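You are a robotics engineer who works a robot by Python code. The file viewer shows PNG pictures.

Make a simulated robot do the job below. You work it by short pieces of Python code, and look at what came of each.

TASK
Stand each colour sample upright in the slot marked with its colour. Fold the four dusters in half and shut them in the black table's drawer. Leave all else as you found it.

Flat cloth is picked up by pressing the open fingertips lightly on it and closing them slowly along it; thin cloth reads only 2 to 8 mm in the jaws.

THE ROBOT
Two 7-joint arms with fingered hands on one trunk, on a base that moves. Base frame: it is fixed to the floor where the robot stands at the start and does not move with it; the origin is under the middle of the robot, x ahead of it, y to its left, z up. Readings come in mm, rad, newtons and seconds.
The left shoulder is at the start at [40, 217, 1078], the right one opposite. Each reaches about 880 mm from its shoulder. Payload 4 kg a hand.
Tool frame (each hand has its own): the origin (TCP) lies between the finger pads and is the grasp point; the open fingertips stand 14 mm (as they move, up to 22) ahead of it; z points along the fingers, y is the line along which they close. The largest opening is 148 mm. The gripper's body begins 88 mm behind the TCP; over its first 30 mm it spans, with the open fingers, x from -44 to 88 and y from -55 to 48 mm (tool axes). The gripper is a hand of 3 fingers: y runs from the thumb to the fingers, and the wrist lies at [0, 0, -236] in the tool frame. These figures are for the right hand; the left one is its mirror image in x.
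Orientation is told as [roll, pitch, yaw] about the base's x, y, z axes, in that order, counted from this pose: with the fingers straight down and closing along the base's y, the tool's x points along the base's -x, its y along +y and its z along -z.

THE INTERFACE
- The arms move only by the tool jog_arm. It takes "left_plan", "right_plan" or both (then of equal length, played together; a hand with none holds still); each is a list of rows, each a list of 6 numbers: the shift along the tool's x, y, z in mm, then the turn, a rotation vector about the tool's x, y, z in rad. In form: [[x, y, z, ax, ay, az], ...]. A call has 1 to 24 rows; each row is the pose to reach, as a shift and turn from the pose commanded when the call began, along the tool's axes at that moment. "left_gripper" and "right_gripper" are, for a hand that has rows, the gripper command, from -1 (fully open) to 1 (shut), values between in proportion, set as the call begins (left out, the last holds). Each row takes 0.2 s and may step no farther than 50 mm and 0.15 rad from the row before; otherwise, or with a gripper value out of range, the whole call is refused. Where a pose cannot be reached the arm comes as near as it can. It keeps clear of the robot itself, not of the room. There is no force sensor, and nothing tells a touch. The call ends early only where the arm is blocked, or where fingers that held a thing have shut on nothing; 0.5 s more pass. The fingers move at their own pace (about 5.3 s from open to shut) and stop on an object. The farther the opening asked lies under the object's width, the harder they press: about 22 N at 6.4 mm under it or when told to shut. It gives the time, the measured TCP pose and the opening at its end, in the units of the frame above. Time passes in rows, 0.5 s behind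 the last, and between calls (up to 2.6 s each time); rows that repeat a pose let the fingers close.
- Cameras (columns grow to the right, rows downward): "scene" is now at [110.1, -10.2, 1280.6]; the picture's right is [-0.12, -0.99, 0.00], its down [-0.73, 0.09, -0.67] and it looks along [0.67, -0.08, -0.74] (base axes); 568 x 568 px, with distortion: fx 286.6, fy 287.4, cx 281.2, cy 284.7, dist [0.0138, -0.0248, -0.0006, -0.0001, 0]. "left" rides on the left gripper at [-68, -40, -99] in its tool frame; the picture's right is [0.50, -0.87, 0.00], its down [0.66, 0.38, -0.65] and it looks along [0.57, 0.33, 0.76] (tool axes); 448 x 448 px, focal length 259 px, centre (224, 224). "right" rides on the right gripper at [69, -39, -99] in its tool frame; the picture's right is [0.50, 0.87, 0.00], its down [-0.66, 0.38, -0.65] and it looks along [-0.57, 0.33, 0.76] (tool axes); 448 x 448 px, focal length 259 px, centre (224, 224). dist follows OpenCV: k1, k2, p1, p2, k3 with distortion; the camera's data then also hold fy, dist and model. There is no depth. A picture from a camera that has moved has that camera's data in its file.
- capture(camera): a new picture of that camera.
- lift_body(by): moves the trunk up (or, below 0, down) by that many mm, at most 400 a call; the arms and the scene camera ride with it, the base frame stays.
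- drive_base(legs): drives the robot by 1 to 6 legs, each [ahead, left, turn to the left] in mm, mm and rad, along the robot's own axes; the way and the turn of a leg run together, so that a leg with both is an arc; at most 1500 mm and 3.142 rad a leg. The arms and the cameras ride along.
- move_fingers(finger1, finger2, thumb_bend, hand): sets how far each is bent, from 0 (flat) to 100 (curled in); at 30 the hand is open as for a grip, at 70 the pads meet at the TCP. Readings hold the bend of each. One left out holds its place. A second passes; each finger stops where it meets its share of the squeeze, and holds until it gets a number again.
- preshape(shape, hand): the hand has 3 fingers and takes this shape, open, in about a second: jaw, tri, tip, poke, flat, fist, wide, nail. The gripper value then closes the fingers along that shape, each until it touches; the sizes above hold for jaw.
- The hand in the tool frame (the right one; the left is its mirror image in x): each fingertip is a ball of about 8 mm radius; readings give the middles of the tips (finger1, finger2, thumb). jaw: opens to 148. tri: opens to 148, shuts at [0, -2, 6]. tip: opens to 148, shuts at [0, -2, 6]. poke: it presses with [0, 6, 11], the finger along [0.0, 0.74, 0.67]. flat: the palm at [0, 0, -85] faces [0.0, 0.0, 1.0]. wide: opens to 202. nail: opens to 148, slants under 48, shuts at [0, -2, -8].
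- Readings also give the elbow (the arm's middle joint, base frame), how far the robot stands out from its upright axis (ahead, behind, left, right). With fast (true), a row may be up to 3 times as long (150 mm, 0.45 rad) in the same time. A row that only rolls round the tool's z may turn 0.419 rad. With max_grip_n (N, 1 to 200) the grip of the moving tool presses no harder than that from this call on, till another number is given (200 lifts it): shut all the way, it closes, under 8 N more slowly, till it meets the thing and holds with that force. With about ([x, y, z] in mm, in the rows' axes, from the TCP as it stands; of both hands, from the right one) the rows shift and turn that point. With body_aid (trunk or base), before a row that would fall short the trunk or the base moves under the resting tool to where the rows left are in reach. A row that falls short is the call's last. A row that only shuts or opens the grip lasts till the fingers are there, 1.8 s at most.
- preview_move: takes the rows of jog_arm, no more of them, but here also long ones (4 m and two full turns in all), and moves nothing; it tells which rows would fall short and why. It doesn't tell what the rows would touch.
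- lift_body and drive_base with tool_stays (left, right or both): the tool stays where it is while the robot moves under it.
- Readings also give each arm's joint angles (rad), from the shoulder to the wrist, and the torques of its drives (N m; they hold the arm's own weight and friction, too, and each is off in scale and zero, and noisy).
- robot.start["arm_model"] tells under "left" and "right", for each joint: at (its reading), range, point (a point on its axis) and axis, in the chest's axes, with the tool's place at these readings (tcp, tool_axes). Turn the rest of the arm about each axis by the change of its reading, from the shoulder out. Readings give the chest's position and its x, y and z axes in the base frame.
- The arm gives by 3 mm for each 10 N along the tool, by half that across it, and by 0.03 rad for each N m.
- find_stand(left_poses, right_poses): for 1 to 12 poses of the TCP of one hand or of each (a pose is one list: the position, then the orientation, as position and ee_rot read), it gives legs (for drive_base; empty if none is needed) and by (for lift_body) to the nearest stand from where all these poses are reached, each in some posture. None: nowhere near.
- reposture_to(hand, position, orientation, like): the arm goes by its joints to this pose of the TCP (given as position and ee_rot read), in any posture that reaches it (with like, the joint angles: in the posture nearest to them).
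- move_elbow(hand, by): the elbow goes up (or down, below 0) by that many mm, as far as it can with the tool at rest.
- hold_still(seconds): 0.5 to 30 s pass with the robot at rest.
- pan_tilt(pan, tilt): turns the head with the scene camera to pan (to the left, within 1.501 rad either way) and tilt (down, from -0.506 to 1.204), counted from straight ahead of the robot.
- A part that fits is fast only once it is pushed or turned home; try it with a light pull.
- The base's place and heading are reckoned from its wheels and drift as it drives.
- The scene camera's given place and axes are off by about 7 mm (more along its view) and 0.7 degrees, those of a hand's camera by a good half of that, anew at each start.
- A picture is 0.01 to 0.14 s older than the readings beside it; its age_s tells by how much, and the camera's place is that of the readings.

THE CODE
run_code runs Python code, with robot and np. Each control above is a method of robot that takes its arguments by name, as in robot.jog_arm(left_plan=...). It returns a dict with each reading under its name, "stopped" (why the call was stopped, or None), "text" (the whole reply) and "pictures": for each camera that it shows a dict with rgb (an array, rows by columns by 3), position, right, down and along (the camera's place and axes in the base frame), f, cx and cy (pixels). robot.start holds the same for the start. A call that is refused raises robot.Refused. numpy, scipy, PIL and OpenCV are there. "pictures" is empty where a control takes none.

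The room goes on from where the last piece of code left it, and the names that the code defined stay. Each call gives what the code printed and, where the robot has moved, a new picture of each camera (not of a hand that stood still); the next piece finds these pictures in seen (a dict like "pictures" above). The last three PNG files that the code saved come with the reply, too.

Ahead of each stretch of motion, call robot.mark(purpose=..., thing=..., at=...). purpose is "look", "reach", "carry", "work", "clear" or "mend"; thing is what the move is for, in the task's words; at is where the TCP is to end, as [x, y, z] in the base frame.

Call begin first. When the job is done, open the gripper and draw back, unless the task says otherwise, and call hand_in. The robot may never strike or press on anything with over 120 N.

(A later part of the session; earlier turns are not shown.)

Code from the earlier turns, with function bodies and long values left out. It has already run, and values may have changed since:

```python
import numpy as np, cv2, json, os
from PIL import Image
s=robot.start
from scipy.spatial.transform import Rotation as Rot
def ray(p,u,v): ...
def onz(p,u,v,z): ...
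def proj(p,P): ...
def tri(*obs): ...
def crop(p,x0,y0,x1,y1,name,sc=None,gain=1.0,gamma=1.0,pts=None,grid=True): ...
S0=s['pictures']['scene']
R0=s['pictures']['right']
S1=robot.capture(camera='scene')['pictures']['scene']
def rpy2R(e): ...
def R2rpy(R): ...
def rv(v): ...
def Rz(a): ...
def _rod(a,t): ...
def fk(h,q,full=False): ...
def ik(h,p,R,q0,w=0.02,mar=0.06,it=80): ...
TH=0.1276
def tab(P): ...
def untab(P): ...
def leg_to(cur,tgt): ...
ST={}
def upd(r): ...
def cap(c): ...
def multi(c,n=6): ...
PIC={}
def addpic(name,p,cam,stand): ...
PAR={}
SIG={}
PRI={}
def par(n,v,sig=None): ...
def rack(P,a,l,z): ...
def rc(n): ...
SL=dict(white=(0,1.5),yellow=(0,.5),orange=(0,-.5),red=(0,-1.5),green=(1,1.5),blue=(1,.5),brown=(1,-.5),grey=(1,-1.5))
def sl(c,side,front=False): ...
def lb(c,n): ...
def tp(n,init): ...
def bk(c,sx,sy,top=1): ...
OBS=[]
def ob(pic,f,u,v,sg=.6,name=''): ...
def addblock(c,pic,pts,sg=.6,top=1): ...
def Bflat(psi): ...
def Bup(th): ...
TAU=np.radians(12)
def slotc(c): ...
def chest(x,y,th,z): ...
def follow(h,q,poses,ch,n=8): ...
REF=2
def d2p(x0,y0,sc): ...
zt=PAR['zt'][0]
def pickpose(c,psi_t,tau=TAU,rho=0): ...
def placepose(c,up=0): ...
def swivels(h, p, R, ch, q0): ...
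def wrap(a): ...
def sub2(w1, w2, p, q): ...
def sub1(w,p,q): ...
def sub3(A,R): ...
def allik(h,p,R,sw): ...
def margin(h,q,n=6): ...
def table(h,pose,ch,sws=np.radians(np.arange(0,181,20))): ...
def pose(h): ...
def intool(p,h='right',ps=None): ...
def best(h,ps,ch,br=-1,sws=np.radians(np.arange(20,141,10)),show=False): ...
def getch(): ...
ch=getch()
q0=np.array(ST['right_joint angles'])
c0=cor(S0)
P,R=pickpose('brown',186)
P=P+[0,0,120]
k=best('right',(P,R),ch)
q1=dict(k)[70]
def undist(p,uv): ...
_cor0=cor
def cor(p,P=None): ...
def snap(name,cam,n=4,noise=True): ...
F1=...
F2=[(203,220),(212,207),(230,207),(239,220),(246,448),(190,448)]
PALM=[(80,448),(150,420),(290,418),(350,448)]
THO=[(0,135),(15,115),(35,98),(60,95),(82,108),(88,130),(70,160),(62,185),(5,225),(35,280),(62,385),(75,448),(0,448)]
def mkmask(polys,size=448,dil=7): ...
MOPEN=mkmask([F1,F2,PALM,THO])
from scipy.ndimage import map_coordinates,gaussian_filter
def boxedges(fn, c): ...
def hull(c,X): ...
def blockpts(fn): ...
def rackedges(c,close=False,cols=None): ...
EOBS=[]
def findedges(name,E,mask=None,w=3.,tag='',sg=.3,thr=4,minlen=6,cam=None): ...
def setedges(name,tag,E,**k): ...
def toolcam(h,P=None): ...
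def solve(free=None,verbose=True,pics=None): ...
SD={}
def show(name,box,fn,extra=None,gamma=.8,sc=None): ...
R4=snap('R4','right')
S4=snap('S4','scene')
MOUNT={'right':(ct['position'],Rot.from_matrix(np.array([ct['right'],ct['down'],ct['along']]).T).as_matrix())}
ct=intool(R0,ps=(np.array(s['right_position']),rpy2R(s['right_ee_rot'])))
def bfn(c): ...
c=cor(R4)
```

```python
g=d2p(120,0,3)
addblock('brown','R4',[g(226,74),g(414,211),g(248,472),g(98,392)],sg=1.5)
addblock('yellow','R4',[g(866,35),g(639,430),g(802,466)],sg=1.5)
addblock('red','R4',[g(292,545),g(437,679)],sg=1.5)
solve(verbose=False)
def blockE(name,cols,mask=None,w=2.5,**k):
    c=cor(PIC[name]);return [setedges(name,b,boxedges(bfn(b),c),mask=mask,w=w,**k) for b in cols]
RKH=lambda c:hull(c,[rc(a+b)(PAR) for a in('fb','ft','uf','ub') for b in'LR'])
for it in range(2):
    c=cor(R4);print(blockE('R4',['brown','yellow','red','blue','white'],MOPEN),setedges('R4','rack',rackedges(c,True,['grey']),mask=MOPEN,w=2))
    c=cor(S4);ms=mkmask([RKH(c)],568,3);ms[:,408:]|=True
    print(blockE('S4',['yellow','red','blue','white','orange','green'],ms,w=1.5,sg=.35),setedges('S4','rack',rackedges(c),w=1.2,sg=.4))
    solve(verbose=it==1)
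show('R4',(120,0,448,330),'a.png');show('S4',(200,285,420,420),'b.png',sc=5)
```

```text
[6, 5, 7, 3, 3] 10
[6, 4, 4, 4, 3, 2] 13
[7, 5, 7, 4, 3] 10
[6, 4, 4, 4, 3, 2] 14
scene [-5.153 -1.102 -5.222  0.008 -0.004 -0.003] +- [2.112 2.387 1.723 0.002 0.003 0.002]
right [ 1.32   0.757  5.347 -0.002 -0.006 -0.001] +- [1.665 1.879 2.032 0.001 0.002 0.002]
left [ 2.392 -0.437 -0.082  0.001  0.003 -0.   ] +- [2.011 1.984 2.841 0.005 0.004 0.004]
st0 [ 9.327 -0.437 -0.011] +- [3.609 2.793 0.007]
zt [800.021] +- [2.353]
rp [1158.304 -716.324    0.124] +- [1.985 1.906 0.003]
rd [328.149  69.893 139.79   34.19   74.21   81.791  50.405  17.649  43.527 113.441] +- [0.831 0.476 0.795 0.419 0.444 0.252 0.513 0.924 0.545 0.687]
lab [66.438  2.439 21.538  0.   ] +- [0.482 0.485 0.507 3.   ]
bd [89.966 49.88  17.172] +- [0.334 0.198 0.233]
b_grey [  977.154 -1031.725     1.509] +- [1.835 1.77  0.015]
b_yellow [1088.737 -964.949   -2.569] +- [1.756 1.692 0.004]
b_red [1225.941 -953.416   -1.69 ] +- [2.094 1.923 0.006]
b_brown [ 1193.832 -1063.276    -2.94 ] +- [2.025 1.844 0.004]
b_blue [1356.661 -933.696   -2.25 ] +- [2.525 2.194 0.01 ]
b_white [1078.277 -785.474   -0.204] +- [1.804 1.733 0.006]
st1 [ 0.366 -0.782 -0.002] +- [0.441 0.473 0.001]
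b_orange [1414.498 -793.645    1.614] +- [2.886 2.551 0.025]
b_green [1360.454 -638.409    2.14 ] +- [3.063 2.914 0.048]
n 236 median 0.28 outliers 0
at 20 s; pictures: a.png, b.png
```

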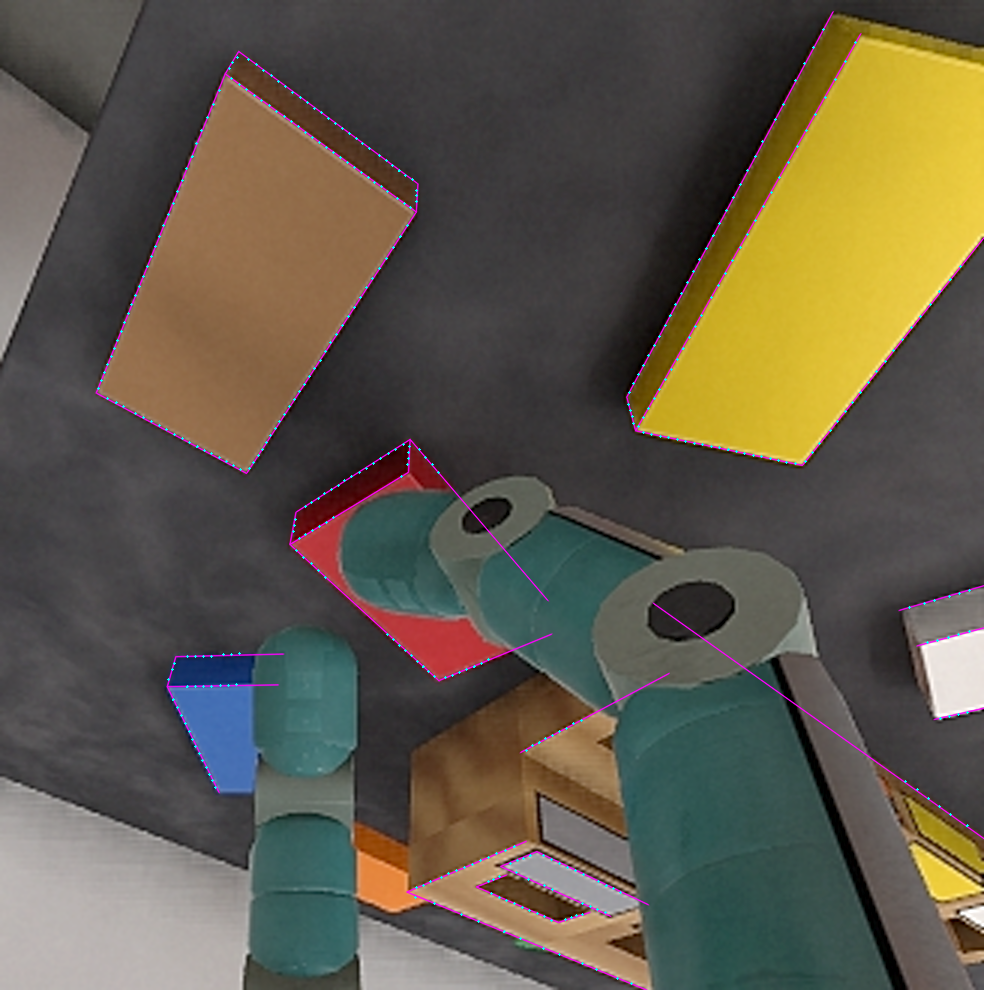

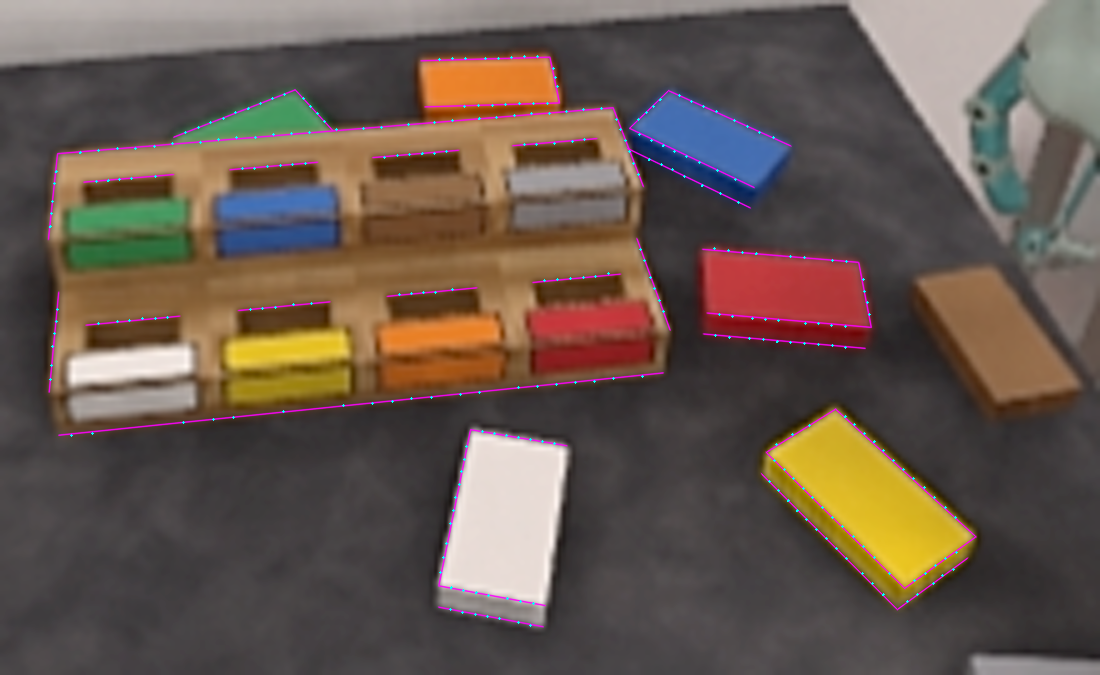

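```python
from scipy.interpolate import PchipInterpolator
CMD={'right':(P.copy(),R.copy()),'left':pose('left')}
def relrow(c,p): return np.r_[c[1].T@(p[0]-c[0]),Rot.from_matrix(c[1].T@p[1]).as_rotvec()]
def dense(start,wps,rad=30):
    ps=[start]+list(wps);X=[start[0]];Q=[start[1]]
    for a,b in zip(ps[:-1],ps[1:]):
        w=Rot.from_matrix(a[1].T@b[1]).as_rotvec();n=int(max(np.linalg.norm(b[0]-a[0])/2,np.linalg.norm(w)/.006,1))+1
        for t in np.arange(1,n+1)/n: X.append(a[0]+(b[0]-a[0])*t);Q.append(a[1]@rv(w*t))
    X=np.array(X);q=Rot.from_matrix(np.array(Q)).as_quat()
    for i in range(1,len(q)):
        if q[i]@q[i-1]<0:q[i]*=-1
    Y=np.c_[X,q];k=int(rad/2);Z=Y.copy()
    if len(wps)>1 and k>0:
        for i in range(len(Y)):
            m=min(k,i,len(Y)-1-i);Z[i]=Y[i-m:i+m+1].mean(0)
    return Z[:,:3],Rot.from_quat(Z[:,3:])
def sample(start,wps,v=42,w=.13,rad=30,n=None,ease=True):
    X,Q=dense(start,wps,rad);dl=np.linalg.norm(np.diff(X,axis=0),axis=1);da=(Q[:-1].inv()*Q[1:]).magnitude();S=np.r_[0,np.cumsum(np.maximum(dl/v,da/w))+1e-9*np.arange(1,len(dl)+1)];T=S[-1]
    def prof(n):
        u=np.ones(n)
        if ease and n>=3:u[0]=.6;u[-1]=.45
        if ease and n>=5:u[-2]=.85
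        return u
    if n is None:
        n=1
        while prof(n).sum()<T:n+=1
    u=np.cumsum(prof(n));u=u/u[-1]*T;out=[]
    for x in u:
        f=np.interp(x,S,np.arange(len(S)));i=min(int(f),len(S)-2);t=f-i;out.append((X[i]+(X[i+1]-X[i])*t,(Q[i]*Rot.from_rotvec((Q[i].inv()*Q[i+1]).as_rotvec()*t)).as_matrix()))
    return out
def rows(h,ps): return [relrow(CMD[h],p).round(4).tolist() for p in ps]
def err(h): return relrow(CMD[h],pose(h))
def run(paths,grip=None,quiet=False,**kw):
    n=len(next(iter(paths.values())));nc=-(-n//24);m=-(-n//nc)
    for i in range(0,n,m):
        a={h+'_plan':rows(h,p[i:i+m]) for h,p in paths.items()}
        if grip and i==0:a.update({h+'_gripper':g for h,g in grip.items()})
        r=upd(robot.jog_arm(**a,**kw))
        for h,p in paths.items():CMD[h]=p[i:i+m][-1]
        if r.get('stopped'):
            print(r['text'])
            for h in paths:CMD[h]=pose(h)
            return r
    if not quiet:
        for h in paths:print(h,'t',ST['time'],'pos',ST[h+'_position'],'err',err(h),'w',ST[h+'_grip_width'],'q',np.round(ST[h+'_joint angles'],2),'chestz',ST['chest position'][2])
    return r
def go(h,wps,grip=None,v=42,w=.13,rad=30,**kw): return run({h:sample(CMD[h],wps,v,w,rad)},grip=None if grip is None else {h:grip},**kw)
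def preview(h,wps):
    r=robot.preview_move(**{h+'_plan':rows(h,wps)});print(r['text']);return r
def up(p,z): return (p[0]+[0,0,z],p[1])
def pickpose(c,psi_t,tau=TAU,clr=3.5,g=25,hz=0.3):
    b=PAR['b_'+c];psi=b[2] if np.cos(b[2]-TH-np.radians(psi_t))>0 else b[2]+np.pi
    B=Bflat(psi);Rr=rv([0,-tau,0]);f1=Rr@np.array([13.1,7.6,6.]);t=np.array([g,25+clr+8,-8-hz])-[Rr[0,2]*6,f1[1],f1[2]]
    return np.array([b[0],b[1],PAR['zt'][0]])+B@t,B@Rr
def slotc(c):
    d=PAR['rd'];row,k=SL[c];return rack(PAR,d[8+row]-d[7]/2,k*d[5],d[3+row])
def placepose(c,h=0,rel=None):
    # block's lower end h mm above the slot's top; rel = block pose in tool (centre, axes)
    B=Bup(PAR['rp'][2]);C=slotc(c)+[0,0,45+h]
    if rel is None: rel=(rv([0,-TAU,0]).T@-np.array([26.2,25.4,-8.5]),rv([0,-TAU,0]).T)
    R=B@rel[1].T;return C-R@rel[0],R
def carry(p0,p1,zmid,n=8,sense=None):
    # yaw and pitch interpolated separately
    def dec(R):
        y=R[:,1];psi=np.arctan2(y[0],-y[1]);M=Bflat(psi).T@R;return psi,M
    a0,M0=dec(p0[1]);a1,M1=dec(p1[1]);d=wrap(a1-a0)
    if sense and d*sense<0:d+=2*np.pi*sense
    w=Rot.from_matrix(M0.T@M1).as_rotvec();out=[]
    for t in np.linspace(0,1,n+1)[1:]:
        X=p0[0]+(p1[0]-p0[0])*t;X[2]+=max(0,zmid-X[2])*min(1,np.sin(np.pi*t)*1.6);out.append((X,Bflat(a0+d*t)@M0@rv(w*t)))
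    return out
pk=pickpose('brown',186);pl=placepose('brown',25)
print(pk[0],pl[0])
W=[up(pk,30),pk,up(pk,80)]+carry(up(pk,80),pl,990,sense=1)+[placepose('brown',-28)]
r=preview('right',W);print(r.keys())
```

```text
[ 1162.333 -1040.212   816.913] [1261.907 -770.174  970.431]
every row is in reach
right fingertips at the last pose, as now bent (base frame): [[1271.0, -777.0, 929.0], [1266.0, -778.0, 903.0], [1259.0, -699.0, 916.0]]
dict_keys(['stopped', 'text', 'every row is in reach', 'right fingertips at the last pose, as now bent (base frame)', 'pictures'])
at 20 s; pictures: scene
```

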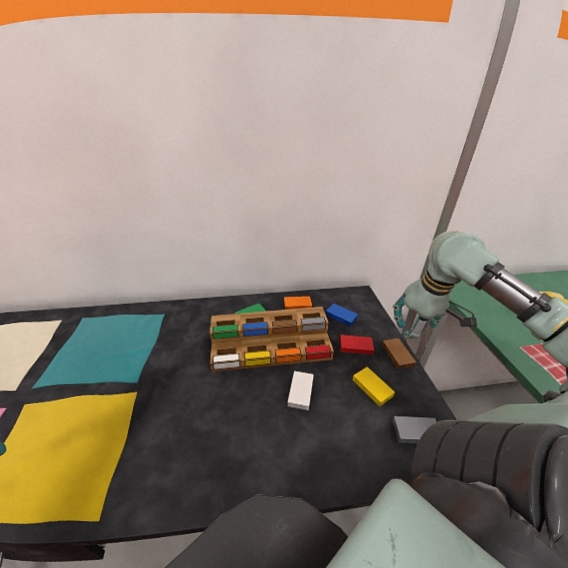

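```python
robot.mark(purpose='reach',thing='brown colour sample',at=pk[0].round().tolist())
go('right',[up(pk,22)])
R5=snap('R5','right');S5=snap('S5','scene')
for it in range(2):
    print(blockE('R5',['brown','red','blue','yellow'],MOPEN,w=4-it*1.5))
    solve(verbose=['right','zt','bd','b_brown'] if it else False)
show('R5',(0,40,448,340),'a.png');crop(S5,370,280,470,380,'b.png')
print(pickpose('brown',186)[0]-pk[0])
```

```text
right t 21.3 pos [1162.0, -1039.9, 839.3] err [ 0.178  0.372 -0.433 -0.003  0.    -0.004] w 64.8 q [-0.69  1.03  0.77  1.83  1.65 -1.78 -0.61] chestz 1199.0
[7, 7, 5, 4]
[7, 7, 5, 4]
right [ 1.214  1.205  5.688 -0.    -0.005 -0.001] +- [1.564 1.826 1.942 0.001 0.002 0.002]
zt [799.579] +- [2.274]
bd [89.911 49.807 17.327] +- [0.283 0.157 0.133]
b_brown [ 1194.016 -1062.887    -2.941] +- [1.712 1.773 0.003]
n 259 median 0.29 outliers 0
[ 0.205  0.417 -0.442]
at 21 s; pictures: scene, right, a.png, b.png
```

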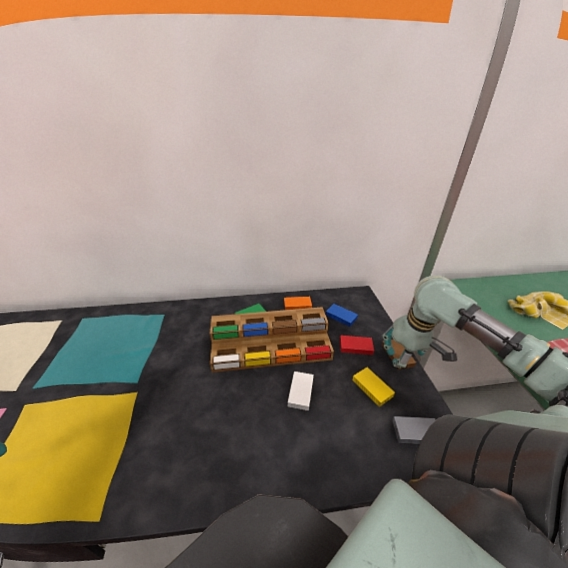

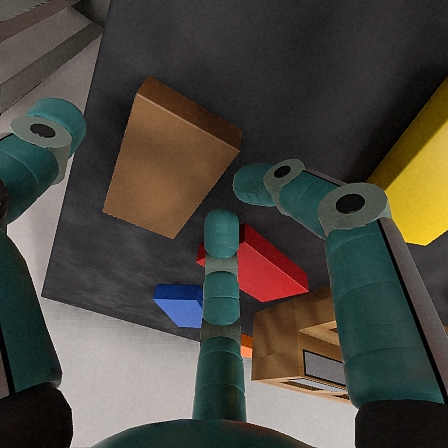

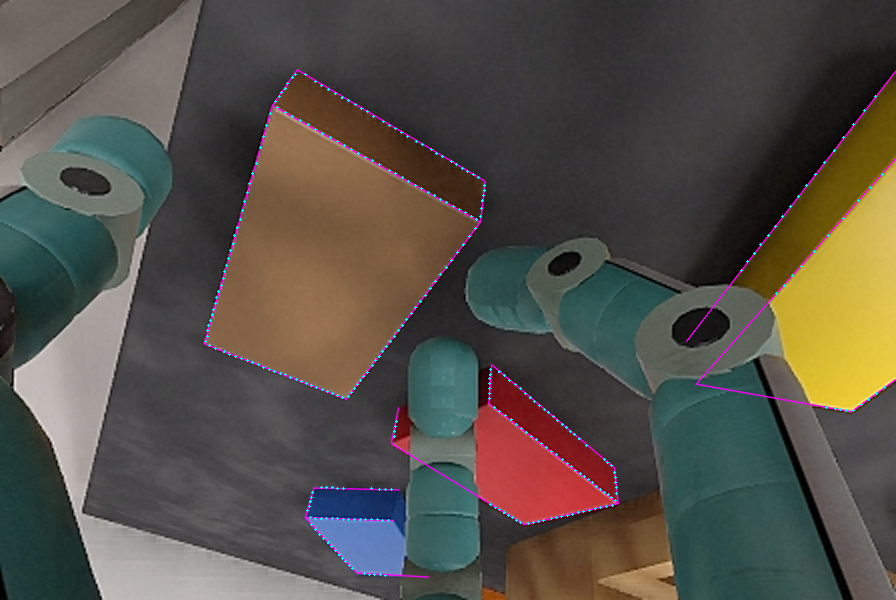

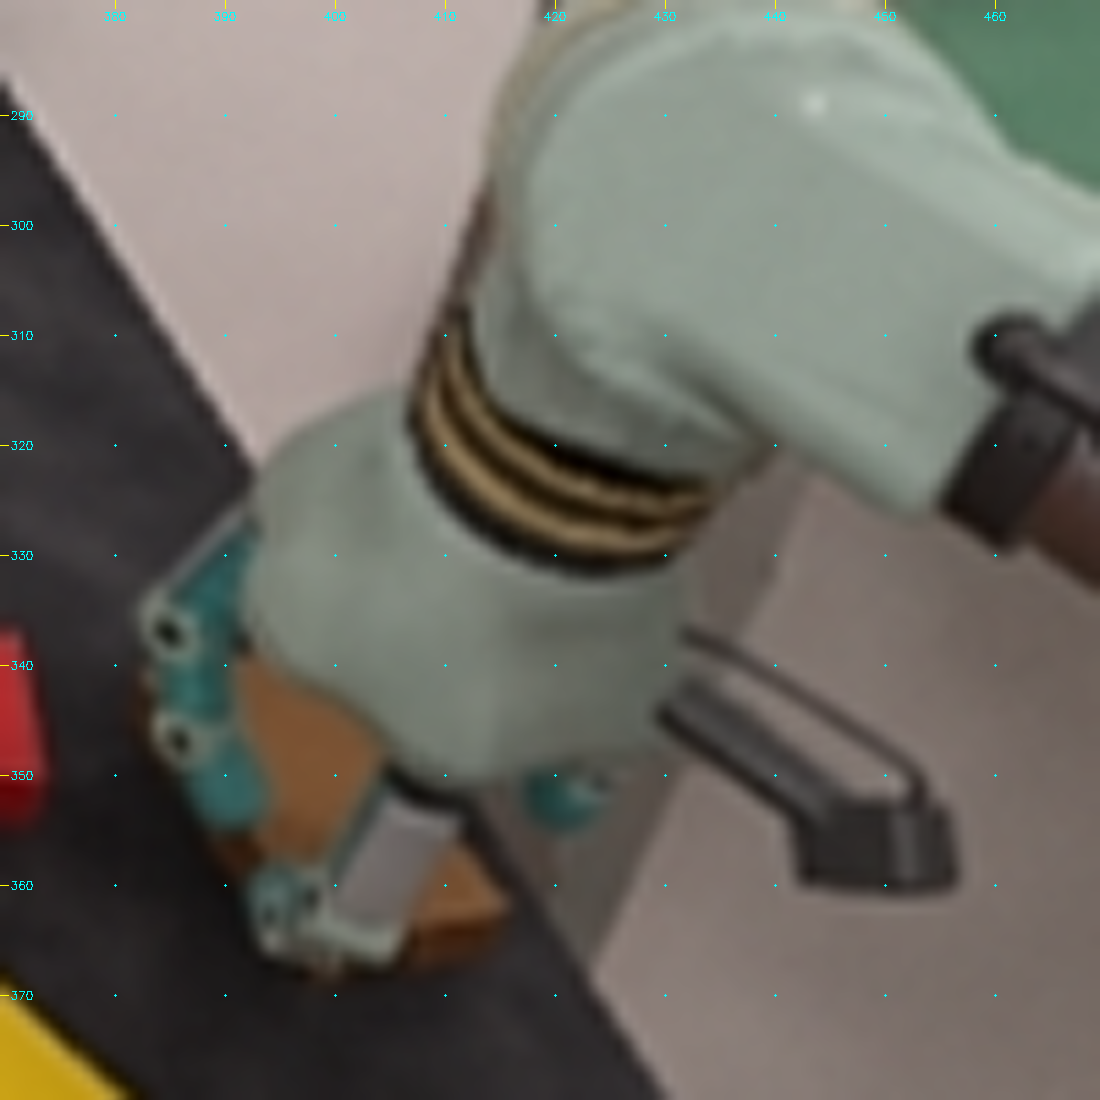

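```python
im=R5['rgb'].astype(float)
for v in (222,235,245,285,300,380): print(v,(im[v,198:246,1]-im[v,198:246,0]).round().astype(int).tolist())
Q=np.array([[221.2,230],[221.2,240]])
EOBS.append(dict(pic='R5',fa=lambda P:np.array([-13.1,7.57,6]),fb=lambda P:np.array([-28,16.17,-5]),uv=Q,xy=undist(R5,Q),sg=.6,tag='fing',pts=Q,intool=True))
solve(verbose=['right','zt','bd','b_brown'])
pk=pickpose('brown',186);print(pk[0])
go('right',[pk],v=15)
print(ST['right_joint torques'],ST['right_fingertips'])
R6=snap('R6','right');print(blockE('R6',['brown','red','blue'],MOPEN,w=3));solve(verbose=['right','zt','bd','b_brown']);show('R6',(0,40,448,340),'a.png')
```

```text
222 [-1, -2, -2, -2, -1, 2, 12, 24, 30, 34, 34, 35, 37, 37, 38, 38, 38, 41, 41, 42, 44, 42, 43, 43, 45, 44, 44, 46, 46, 47, 45, 44, 44, 46, 45, 47, 47, 46, 46, 40, 28, 11, 1, -1, -5, -5, -8, -13]
235 [-1, -2, -2, -3, 0, 5, 17, 28, 33, 36, 37, 37, 37, 40, 41, 40, 40, 41, 43, 44, 46, 46, 45, 46, 46, 48, 46, 45, 44, 44, 44, 45, 46, 46, 47, 48, 46, 47, 47, 42, 25, -2, -25, -34, -35, -37, -48, -65]
245 [-16, -35, -51, -53, -47, -29, 0, 22, 33, 35, 36, 37, 39, 38, 39, 40, 40, 41, 42, 42, 43, 45, 45, 44, 45, 46, 44, 44, 43, 44, 43, 45, 45, 46, 45, 48, 48, 47, 47, 36, -2, -60, -99, -109, -111, -112, -112, -113]
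285 [8, 4, 2, 1, 4, 10, 21, 30, 33, 35, 36, 35, 36, 34, 34, 35, 36, 37, 39, 38, 40, 39, 38, 40, 39, 40, 41, 42, 42, 43, 46, 47, 48, 50, 50, 50, 50, 52, 49, 35, -9, -75, -118, -130, -132, -132, -132, -133]
300 [26, 25, 25, 23, 19, 19, 22, 28, 30, 32, 33, 32, 31, 34, 34, 36, 36, 35, 35, 37, 36, 38, 38, 40, 39, 41, 41, 41, 41, 41, 44, 44, 45, 47, 48, 47, 45, 46, 44, 34, 23, 8, 0, -2, -2, -3, -2, -1]
380 [25, 25, 26, 26, 26, 25, 25, 24, 24, 24, 24, 24, 24, 24, 23, 22, 20, 20, 19, 19, 18, 18, 16, 16, 17, 15, 16, 14, 12, 13, 14, 14, 13, 13, 13, 16, 16, 18, 21, 25, 30, 33, 34, 33, 26, 16, 5, -3]
right [ 1.948  1.33   5.758 -0.    -0.005 -0.001] +- [0.355 1.807 1.936 0.001 0.002 0.002]
zt [799.644] +- [2.27]
bd [89.868 49.785 17.317] +- [0.268 0.15  0.131]
b_brown [ 1193.541 -1062.218    -2.94 ] +- [1.401 1.096 0.003]
n 260 median 0.29 outliers 0
[ 1162.05  -1039.144   816.536]
right t 22.3 pos [1161.6, -1038.7, 817.2] err [ 0.206  0.525 -0.722 -0.003 -0.002 -0.005] w 64.6 q [-0.65  1.01  0.7   1.8   1.59 -1.73 -0.65] chestz 1199.0
[1.26, 11.98, 5.78, 2.38, -0.11, -0.03, 0.21] [[12.4, 7.9, 6.4], [-12.9, 7.5, 6.3], [-0.3, -71.9, 5.5]]
[7, 7, 6]
right [ 1.91   1.442  5.702  0.    -0.005 -0.001] +- [0.346 1.777 1.884 0.001 0.002 0.002]
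zt [799.631] +- [2.242]
bd [89.86  49.787 17.257] +- [0.245 0.136 0.106]
b_brown [ 1193.529 -1062.198    -2.941] +- [1.29  1.01  0.003]
n 280 median 0.3 outliers 0
at 22 s; pictures: scene, right, a.png
```

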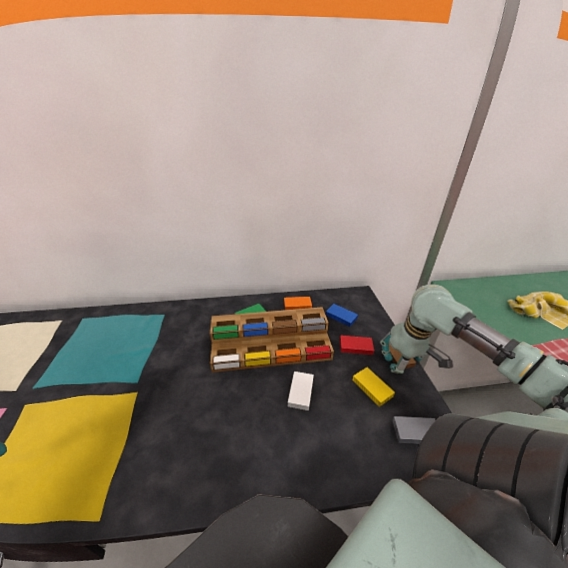

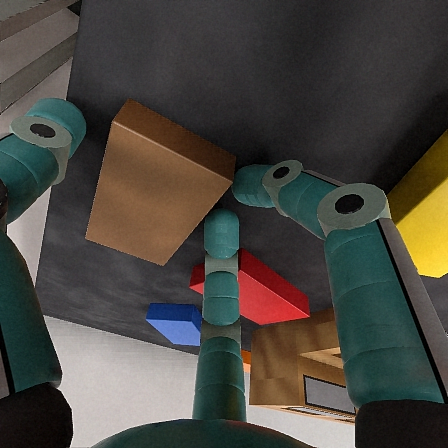

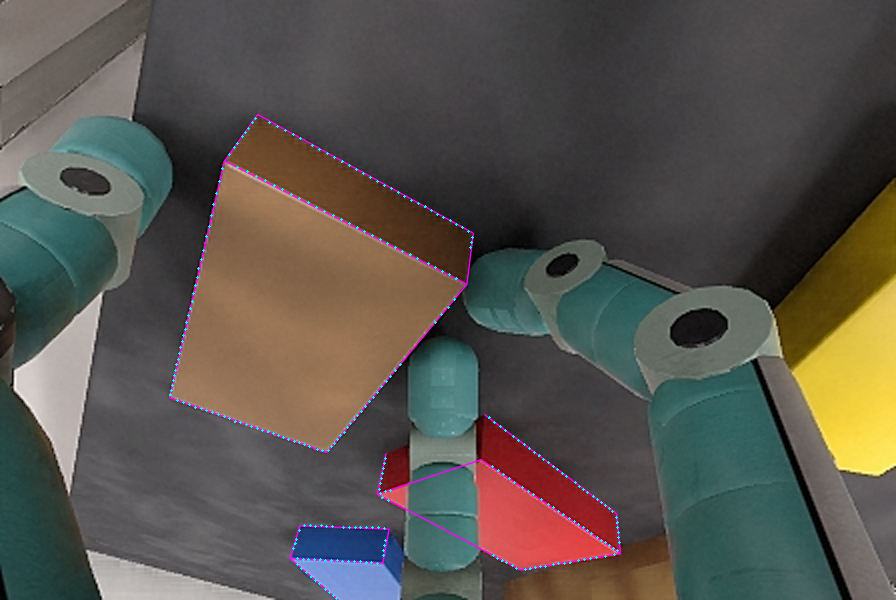

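```python
r=upd(robot.move_fingers(thumb_bend=62,hand='right'));print({k:r[k] for k in r if k.startswith('right_')},r['time'])
R7=snap('R7','right',noise=False);crop(R7,20,60,330,290,'a.png',gamma=.7)
```

```text
{'right_position': [1162.0, -1040.2, 818.5], 'right_ee_rot': [-0.002, -0.209, 0.206], 'right_grip_width': 46.3, 'right_shape': 'fingers', 'right_bend': [64.0, 65.0, 52.0], 'right_fingertips': [[12.8, 12.2, 7.0], [-12.9, 13.2, 6.4], [-0.2, -47.3, 8.9]], 'right_joint angles': [-0.656, 1.011, 0.705, 1.799, 1.59, -1.733, -0.646], 'right_joint torques': [1.83, 10.86, 4.23, 2.49, 0.43, 0.36, 0.16], 'right_elbow': [866.0, -1185.0, 1045.0]} 23.5
at 24 s; pictures: scene, right, a.png
```

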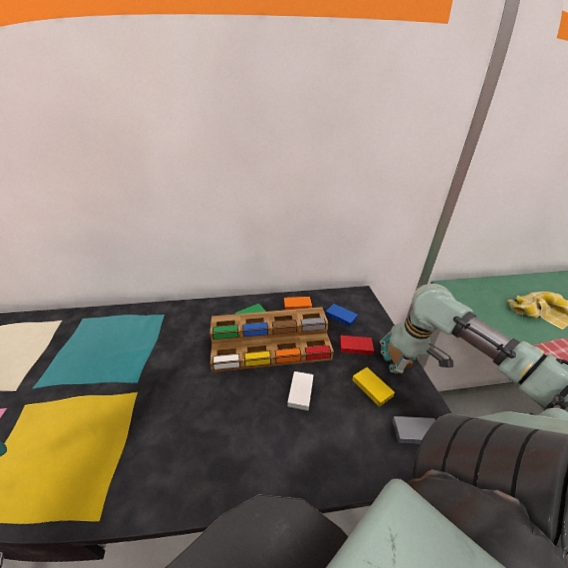

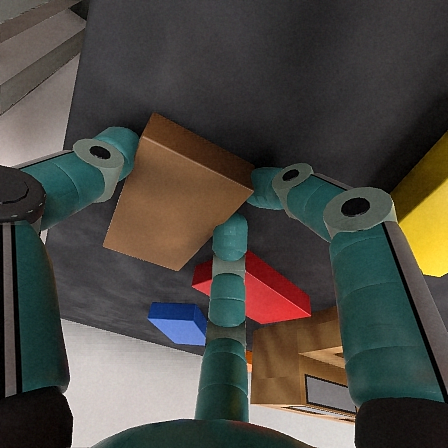

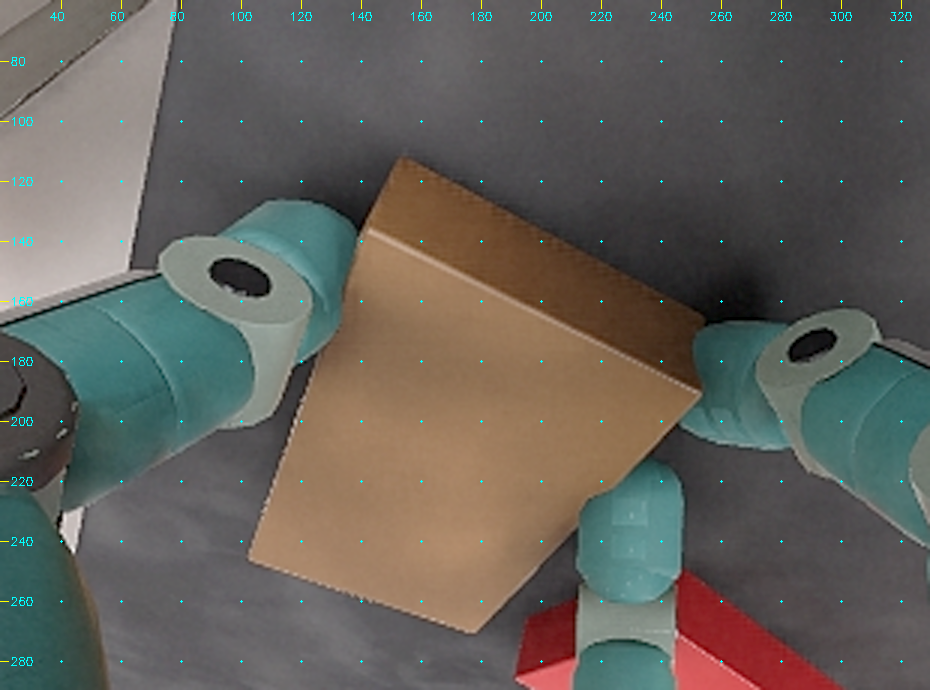

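```python
F1G=[(246,198),(250,168),(285,163),(305,160),(314,172),(350,187),(378,186),(395,200),(448,350),(448,448),(345,448),(345,400),(328,240),(285,216),(255,208)]
F2G=[(211,228),(222,213),(238,211),(248,222),(250,448),(195,448)]
THG=[(0,165),(70,145),(95,135),(112,123),(132,128),(140,138),(133,170),(120,182),(110,200),(45,232),(60,300),(72,448),(0,448)]
MGRIP=mkmask([F1G,F2G,PALM,THG],dil=7)
def hfn(k): return lambda i,j,t:(lambda P:P[k][:3]+rv(P[k][3:])@(np.array([i,j,1-2*t])*P['bd']/2))
def held(k): return PAR[k][:3].copy(),rv(PAR[k][3:])
def fithand(name,k,init=None,ws=(7,4,2.5,2)):
    if k not in PAR: par(k,init,[20,20,20,.5,.5,.5])
    for w in ws:
        n=setedges(name,'held',boxedges(hfn(k),toolcam('right')),mask=MGRIP,w=w,cam=toolcam('right'),thr=3)
        solve(free=[k],verbose=False,pics=[name])
    print(k,n,PAR[k],np.degrees(PAR[k][3:]).round(1),'+-',SD[k])
Pq,Rq=pose('right');b=PAR['b_brown'];B=Bflat(b[2]);init=np.r_[Rq.T@(np.array([b[0],b[1],PAR['zt'][0]+8.6])-Pq)+[0,9,0],Rot.from_matrix(Rq.T@B).as_rotvec()];print(init)
fithand('R7','h_t',init);show('R7',(60,80,300,300),'a.png')
c,M=held('h_t');print('tips in block frame',(np.array(ST['right_fingertips'])-c)@M, 'height',(Pq+Rq@c)[2])
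```

```text
[-23.659 -18.951  15.571  -0.001   0.209   0.005]
h_t 6 [-24.331 -19.027  14.31    0.02    0.195   0.002] [ 1.1 11.1  0.1] +- [0.266 0.076 0.357 0.006 0.004 0.002]
tips in block frame [[ 37.963  31.076  -0.593]
 [ 12.868  32.065  -6.171]
 [ 24.613 -28.374  -0.096]] height 809.586583937864
at 24 s; pictures: a.png
```

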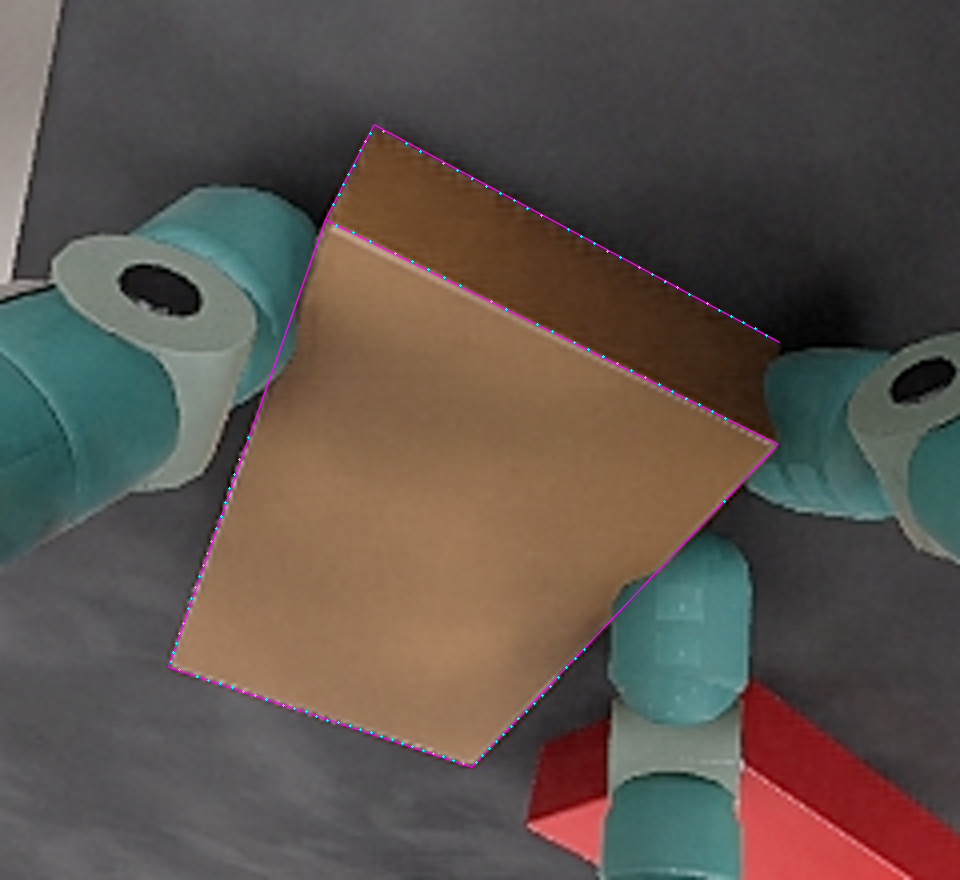

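```python
pl=placepose('brown',20,held('h_t'))
robot.mark(purpose='carry',thing='brown colour sample',at=placepose('brown',-27,held('h_t'))[0].round().tolist())
go('right',[up(pk,70)],v=30)
print(ST['right_fingertips'])
R8=snap('R8','right',noise=False);fithand('R8','h_t2',PAR['h_t'])
```

```text
right t 24.8 pos [1162.0, -1038.9, 886.1] err [ 0.091  0.249  0.427 -0.003  0.    -0.003] w 46.3 q [-0.78  1.09  0.92  1.88  1.78 -1.87 -0.52] chestz 1199.0
[[11.4, 12.5, 6.0], [-12.6, 11.9, 6.7], [-0.2, -47.3, 8.9]]
h_t2 6 [-24.192 -18.729  15.285   0.032   0.24    0.013] [ 1.8 13.8  0.8] +- [0.294 0.081 0.393 0.006 0.004 0.002]
at 25 s; pictures: scene, right
```

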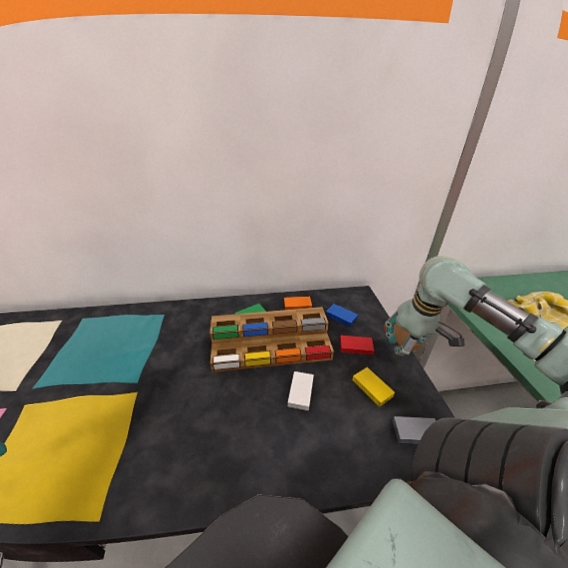

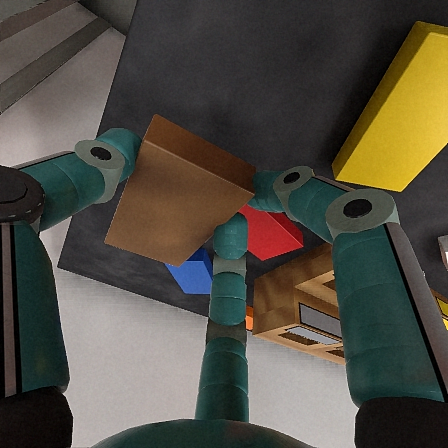

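```python
def carry(p0,p1,zmid,n=10,sense=None,pw=1.,pw2=1.):
    def dec(R):
        y=R[:,1];psi=np.arctan2(y[0],-y[1]);M=Bflat(psi).T@R;return psi,M
    a0,M0=dec(p0[1]);a1,M1=dec(p1[1]);d=wrap(a1-a0)
    if sense and d*sense<-.7:d+=2*np.pi*sense
    w=Rot.from_matrix(M0.T@M1).as_rotvec();out=[]
    for t in np.linspace(0,1,n+1)[1:]:
        X=p0[0]+(p1[0]-p0[0])*t;X[2]+=max(0,zmid-X[2])*min(1,np.sin(np.pi*t)*1.6);out.append((X,Bflat(a0+d*t**pw2)@M0@rv(w*t**pw)))
    return out
pl=placepose('brown',20,held('h_t2'))
def simq(h,W,n=3):
    for o in follow(h,np.array(ST[h+'_joint angles']),W,getch(),n): print(o[0].round(2),round(o[1]),round(o[2],2),tab(o[3]).round())
for pw in (1,1.6):
    W=carry(CMD['right'],pl,1000,sense=1,pw=pw);print(pw,len(sample(CMD['right'],W,w=.145)));simq('right',W)
r=preview('right',W)
```

```text
1 25
[-0.84  1.33  0.97  1.76  2.11 -2.05 -0.66] 0 0.0 [  83.  -87. 1145.]
[-0.87  1.55  0.97  1.63  2.36 -2.23 -0.8 ] 0 0.0 [ 134.  -57. 1198.]
[-0.95  1.74  0.92  1.57  2.41 -2.23 -1.02] 0 0.0 [ 174.  -17. 1235.]
[-1.04  1.9   0.91  1.56  2.38 -2.25 -1.2 ] 0 0.0 [ 205.   26. 1254.]
[-1.09  2.02  0.88  1.63  2.28 -2.25 -1.33] 0 0.0 [ 225.   64. 1265.]
[-1.09  2.12  0.79  1.74  2.1  -2.19 -1.45] 0 0.0 [ 236.   95. 1278.]
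[-1.09  2.19  0.71  1.89  1.87 -2.13 -1.53] 0 0.0 [ 242.  117. 1285.]
[-1.09  2.25  0.59  2.03  1.55 -2.06 -1.57] 0 0.0 [ 246.  132. 1289.]
[-1.09  2.38  0.3   2.12  1.14 -1.9  -1.47] 0 0.0 [ 252.  173. 1299.]
[-1.09  2.51  0.01  2.14  0.71 -1.82 -1.29] 13 0.03 [ 253.  208. 1309.]
1.6 25
[-0.8   1.24  1.01  1.84  2.01 -2.   -0.69] 0 0.0 [  60.  -95. 1122.]
[-0.81  1.41  1.04  1.75  2.23 -2.13 -0.87] 0 0.0 [ 102.  -79. 1165.]
[-0.84  1.57  0.95  1.67  2.3  -2.1  -1.13] 0 0.0 [ 139.  -53. 1204.]
[-0.92  1.74  0.9   1.62  2.3  -2.07 -1.37] 0 0.0 [ 173.  -18. 1237.]
[-1.    1.89  0.9   1.63  2.25 -2.07 -1.54] 0 0.0 [ 201.   21. 1257.]
[-1.07  1.99  0.91  1.71  2.12 -2.08 -1.66] 0 0.0 [ 219.   54. 1266.]
[-1.09  2.07  0.86  1.85  1.9  -2.06 -1.74] 0 0.0 [ 231.   79. 1272.]
[-1.09  2.13  0.73  2.    1.59 -2.   -1.77] 0 0.0 [ 237.   98. 1277.]
[-1.09  2.26  0.44  2.12  1.14 -1.87 -1.66] 0 0.0 [ 247.  133. 1286.]
[-1.09  2.51  0.01  2.14  0.71 -1.82 -1.29] 13 0.03 [ 253.  208. 1309.]
every row is in reach
right fingertips at the last pose, as now bent (base frame): [[1269.0, -774.0, 977.0], [1264.0, -775.0, 952.0], [1262.0, -714.0, 964.0]]
at 25 s; pictures: scene
```

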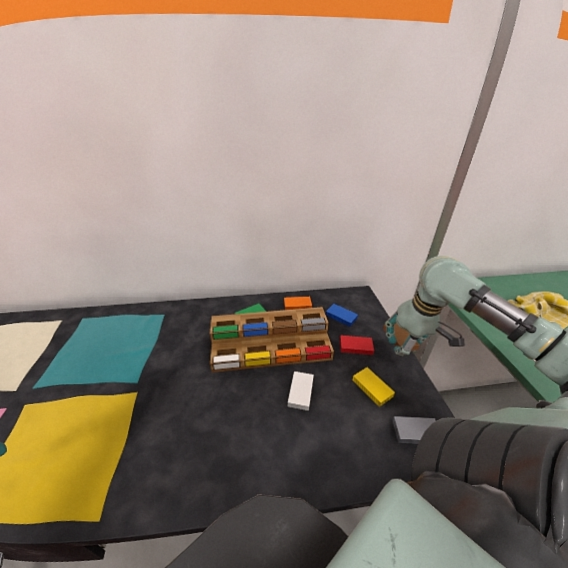

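```python
def dec(R):
    y=R[:,1];psi=np.arctan2(y[0],-y[1]);return psi,Bflat(psi).T@R
def carry2(p0,p1,via,n=12,sense=1,pw=1.,pw2=1.):
    a0,M0=dec(p0[1]);a1,M1=dec(p1[1]);d=wrap(a1-a0)
    if sense and d*sense<-.7:d+=2*np.pi*sense
    w=Rot.from_matrix(M0.T@M1).as_rotvec();C=[p0[0]]+[np.array(v,float) for v in via]+[p1[0]];out=[]
    from math import comb
    for t in np.linspace(0,1,n+1)[1:]:
        k=len(C)-1;X=sum(comb(k,i)*t**i*(1-t)**(k-i)*C[i] for i in range(k+1));out.append((X,Bflat(a0+d*t**pw2)@M0@rv(w*t**pw)))
    return out
def score(h,W,q=None,ch=None):
    o=follow(h,np.array(ST[h+'_joint angles']) if q is None else q,W,ch or getch(),3);Q=np.array([x[0] for x in o])
    return dict(err=round(max(x[1] for x in o),1),q2max=Q[:,1].max().round(2),marg=round(min(margin(h,x,7) for x in Q),2),q6=(Q[:,5].min().round(2),Q[:,5].max().round(2)),end=Q[-1].round(2),elbz=round(min(x[3][2] for x in o)))
for via in ([[330,100,920],[400,280,1000]],[[300,150,920],[350,300,990]]):
  for pw,pw2 in((1,1),(1.6,1),(2,.7),(.7,1.4),(1,1.6)):
    W=carry2(CMD['right'],pl,[untab(v) for v in via],pw=pw,pw2=pw2);print(via[0],pw,pw2,len(sample(CMD['right'],W,w=.145)),score('right',W))
```

```text
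[330, 100, 920] 1 1 25 {'err': np.float64(12.7), 'q2max': np.float64(2.51), 'marg': np.float64(0.06), 'q6': (np.float64(-1.93), np.float64(-1.81)), 'end': array([-1.09,  2.51,  0.01,  2.14,  0.71, -1.82, -1.29]), 'elbz': 1116}
[330, 100, 920] 1.6 1 25 {'err': np.float64(12.7), 'q2max': np.float64(2.51), 'marg': np.float64(0.06), 'q6': (np.float64(-1.9), np.float64(-1.7)), 'end': array([-1.09,  2.51,  0.01,  2.14,  0.71, -1.82, -1.29]), 'elbz': 1093}
[330, 100, 920] 2 0.7 26 {'err': np.float64(12.7), 'q2max': np.float64(2.51), 'marg': np.float64(0.06), 'q6': (np.float64(-1.93), np.float64(-1.56)), 'end': array([-1.09,  2.51,  0.01,  2.14,  0.71, -1.82, -1.29]), 'elbz': 1083}
[330, 100, 920] 0.7 1.4 26 {'err': np.float64(20.9), 'q2max': np.float64(2.51), 'marg': np.float64(0.06), 'q6': (np.float64(-1.97), np.float64(-1.73)), 'end': array([-1.09,  2.51,  0.01,  2.14,  0.71, -1.82, -1.29]), 'elbz': 1149}
[330, 100, 920] 1 1.6 26 {'err': np.float64(15.6), 'q2max': np.float64(2.51), 'marg': np.float64(0.06), 'q6': (np.float64(-1.91), np.float64(-1.8)), 'end': array([-1.09,  2.51,  0.01,  2.14,  0.71, -1.82, -1.29]), 'elbz': 1120}
[300, 150, 920] 1 1 25 {'err': np.float64(12.7), 'q2max': np.float64(2.51), 'marg': np.float64(0.06), 'q6': (np.float64(-1.93), np.float64(-1.81)), 'end': array([-1.09,  2.51,  0.01,  2.14,  0.71, -1.82, -1.29]), 'elbz': 1116}
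[300, 150, 920] 1.6 1 25 {'err': np.float64(12.7), 'q2max': np.float64(2.51), 'marg': np.float64(0.06), 'q6': (np.float64(-1.89), np.float64(-1.69)), 'end': array([-1.09,  2.51,  0.01,  2.14,  0.71, -1.82, -1.29]), 'elbz': 1093}
[300, 150, 920] 2 0.7 26 {'err': np.float64(12.7), 'q2max': np.float64(2.51), 'marg': np.float64(0.06), 'q6': (np.float64(-1.92), np.float64(-1.57)), 'end': array([-1.09,  2.51,  0.01,  2.14,  0.71, -1.82, -1.29]), 'elbz': 1082}
[300, 150, 920] 0.7 1.4 26 {'err': np.float64(27.1), 'q2max': np.float64(2.51), 'marg': np.float64(0.06), 'q6': (np.float64(-2.03), np.float64(-1.79)), 'end': array([-1.09,  2.51,  0.01,  2.14,  0.71, -1.82, -1.29]), 'elbz': 1149}
[300, 150, 920] 1 1.6 26 {'err': np.float64(20.5), 'q2max': np.float64(2.51), 'marg': np.float64(0.06), 'q6': (np.float64(-1.97), np.float64(-1.82)), 'end': array([-1.09,  2.51,  0.01,  2.14,  0.71, -1.82, -1.29]), 'elbz': 1120}
at 25 s; pictures: none, as the robot has not moved
```

```python
def jpath(h,q1,rel=None,n=11):
    q0=np.array(ST[h+'_joint angles']);ch=getch()
    for t in np.linspace(0,1,n):
        p,Rr,pts,ax=fk(h,q0+(q1-q0)*t,True);f=lambda x:tab(ch[1]@x+ch[0]).round()
        low=f(p+Rr@(rel[0]+rel[1]@[-45,0,0])) if rel else ''
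        print(round(t,1),'tcp',f(p),'end',low,'wrist',f(pts[5]),'elbow',f(pts[3]))
pl=placepose('brown',30,held('h_t2'))
k=best('right',pl,getch())
for sw,q in k: print(sw,q.round(2))
jpath('right',dict(k)[90],held('h_t2'))
```

```text
70 [ 0.26  1.   -0.48  2.13  0.24 -1.71 -2.84]
80 [ 0.41  1.11 -0.73  2.13  0.3  -1.77 -2.65]
90 [ 0.67  1.19 -1.07  2.13  0.36 -1.83 -2.46]
100 [ 1.02  1.22 -1.52  2.13  0.43 -1.87 -2.28]
110 [ 1.4   1.2  -1.98  2.13  0.49 -1.91 -2.09]
120 [ 1.67  1.13 -2.35  2.13  0.55 -1.93 -1.92]
0.0 tcp [322.  21. 888.] end [396.   7. 877.] wrist [ 273.   16. 1118.] elbow [  21.  -99. 1081.]
0.1 tcp [336.  41. 867.] end [411.  46. 858.] wrist [ 279.   52. 1095.] elbow [  38.  -86. 1067.]
0.2 tcp [352.  64. 854.] end [423.  87. 846.] wrist [ 282.   90. 1077.] elbow [  56.  -73. 1055.]
0.3 tcp [370.  89. 848.] end [433. 129. 838.] wrist [ 283.  127. 1064.] elbow [  75.  -59. 1048.]
0.4 tcp [388. 115. 850.] end [439. 168. 834.] wrist [ 280.  162. 1054.] elbow [  93.  -45. 1043.]
0.5 tcp [407. 143. 859.] end [444. 204. 835.] wrist [ 275.  195. 1047.] elbow [ 111.  -31. 1043.]
0.6 tcp [424. 172. 874.] end [448. 234. 840.] wrist [ 268.  224. 1042.] elbow [ 128.  -18. 1045.]
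0.7 tcp [439. 201. 895.] end [452. 259. 849.] wrist [ 259.  249. 1039.] elbow [ 144.   -6. 1051.]
0.8 tcp [450. 230. 919.] end [456. 278. 862.] wrist [ 249.  269. 1036.] elbow [ 159.    5. 1059.]
0.9 tcp [456. 258. 947.] end [461. 293. 880.] wrist [ 238.  284. 1034.] elbow [ 172.   15. 1069.]
1.0 tcp [457. 285. 976.] end [467. 303. 904.] wrist [ 228.  294. 1032.] elbow [ 183.   22. 1082.]
at 25 s; pictures: none, as the robot has not moved
```

```python
QQ=np.array([[-0.852,1.138,1.093,1.88,1.939,-2.014,-0.476],[-0.69,1.03,0.77,1.83,1.65,-1.78,-0.61],[-0.65,1.01,0.7,1.8,1.59,-1.73,-0.65],ST['right_joint angles']])
for a,b in zip(QQ[:-1],QQ[1:]):
    p,Rr=fk('right',b);o=follow('right',a,[(p,Rr)],(np.zeros(3),np.eye(3)),10)[0];print(o[0].round(2),b.round(2))
pl=placepose('brown',20,held('h_t2'))
for sw in (40,50,60):
    k=[x for x in allik('right',getch()[1].T@(CMD['right'][0]-getch()[0]),getch()[1].T@CMD['right'][1],np.radians(sw)) if x[0][5]<0 and x[0][1]<1.57 and x[0][1]>0]
    print(sw,k[0][0].round(2),(getch()[1]@k[0][1]+getch()[0]).round())
    for pw,pw2 in((1,1),(1.6,1),(2,.7)):
        W=carry2(CMD['right'],pl,[untab(v) for v in [[300,150,920],[350,300,990]]],pw=pw,pw2=pw2);print('  ',score('right',W,q=k[0][0]))
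```

```text
[-0.7   1.03  0.77  1.83  1.65 -1.77 -0.61] [-0.69  1.03  0.77  1.83  1.65 -1.78 -0.61]
[-0.65  1.01  0.7   1.8   1.59 -1.73 -0.65] [-0.65  1.01  0.7   1.8   1.59 -1.73 -0.65]
[-0.78  1.09  0.91  1.88  1.78 -1.88 -0.52] [-0.78  1.09  0.92  1.88  1.78 -1.87 -0.52]
40 [-0.22  0.83  0.86  1.87  1.94 -2.63 -0.3 ] [  887. -1120.   971.]
   {'err': np.float64(0.0), 'q2max': np.float64(1.26), 'marg': np.float64(0.06), 'q6': (np.float64(-2.8), np.float64(-1.89)), 'end': array([ 1.28,  1.2 , -1.87,  2.11,  0.45, -1.89, -2.13]), 'elbz': 1012}
   {'err': np.float64(0.0), 'q2max': np.float64(1.21), 'marg': np.float64(0.06), 'q6': (np.float64(-2.8), np.float64(-1.86)), 'end': array([ 0.99,  1.21, -1.51,  2.11,  0.4 , -1.86, -2.27]), 'elbz': 984}
   {'err': np.float64(0.1), 'q2max': np.float64(1.17), 'marg': np.float64(0.06), 'q6': (np.float64(-2.8), np.float64(-1.81)), 'end': array([ 0.6 ,  1.17, -1.01,  2.11,  0.32, -1.81, -2.48]), 'elbz': 976}
50 [-0.36  0.91  0.84  1.87  1.85 -2.37 -0.4 ] [  881. -1149.   999.]
   {'err': np.float64(0.1), 'q2max': np.float64(1.34), 'marg': np.float64(0.06), 'q6': (np.float64(-2.8), np.float64(-1.89)), 'end': array([ 1.28,  1.2 , -1.87,  2.11,  0.45, -1.89, -2.13]), 'elbz': 1038}
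   {'err': np.float64(0.0), 'q2max': np.float64(1.28), 'marg': np.float64(0.06), 'q6': (np.float64(-2.8), np.float64(-1.86)), 'end': array([ 0.99,  1.21, -1.51,  2.11,  0.4 , -1.86, -2.27]), 'elbz': 1011}
   {'err': np.float64(0.1), 'q2max': np.float64(1.21), 'marg': np.float64(0.06), 'q6': (np.float64(-2.8), np.float64(-1.81)), 'end': array([ 0.6 ,  1.17, -1.01,  2.11,  0.32, -1.81, -2.48]), 'elbz': 1000}
60 [-0.52  0.99  0.85  1.87  1.81 -2.15 -0.46] [  879. -1173.  1032.]
   {'err': np.float64(12.7), 'q2max': np.float64(2.51), 'marg': np.float64(0.06), 'q6': (np.float64(-2.18), np.float64(-1.54)), 'end': array([-1.09,  2.51,  0.01,  2.14,  0.71, -1.82, -1.29]), 'elbz': 1069}
   {'err': np.float64(0.1), 'q2max': np.float64(1.44), 'marg': np.float64(0.06), 'q6': (np.float64(-2.8), np.float64(-1.86)), 'end': array([ 0.99,  1.21, -1.51,  2.11,  0.4 , -1.86, -2.27]), 'elbz': 1043}
   {'err': np.float64(0.1), 'q2max': np.float64(1.31), 'marg': np.float64(0.06), 'q6': (np.float64(-2.8), np.float64(-1.81)), 'end': array([ 0.6 ,  1.17, -1.01,  2.11,  0.32, -1.81, -2.48]), 'elbz': 1031}
at 25 s; pictures: none, as the robot has not moved
```

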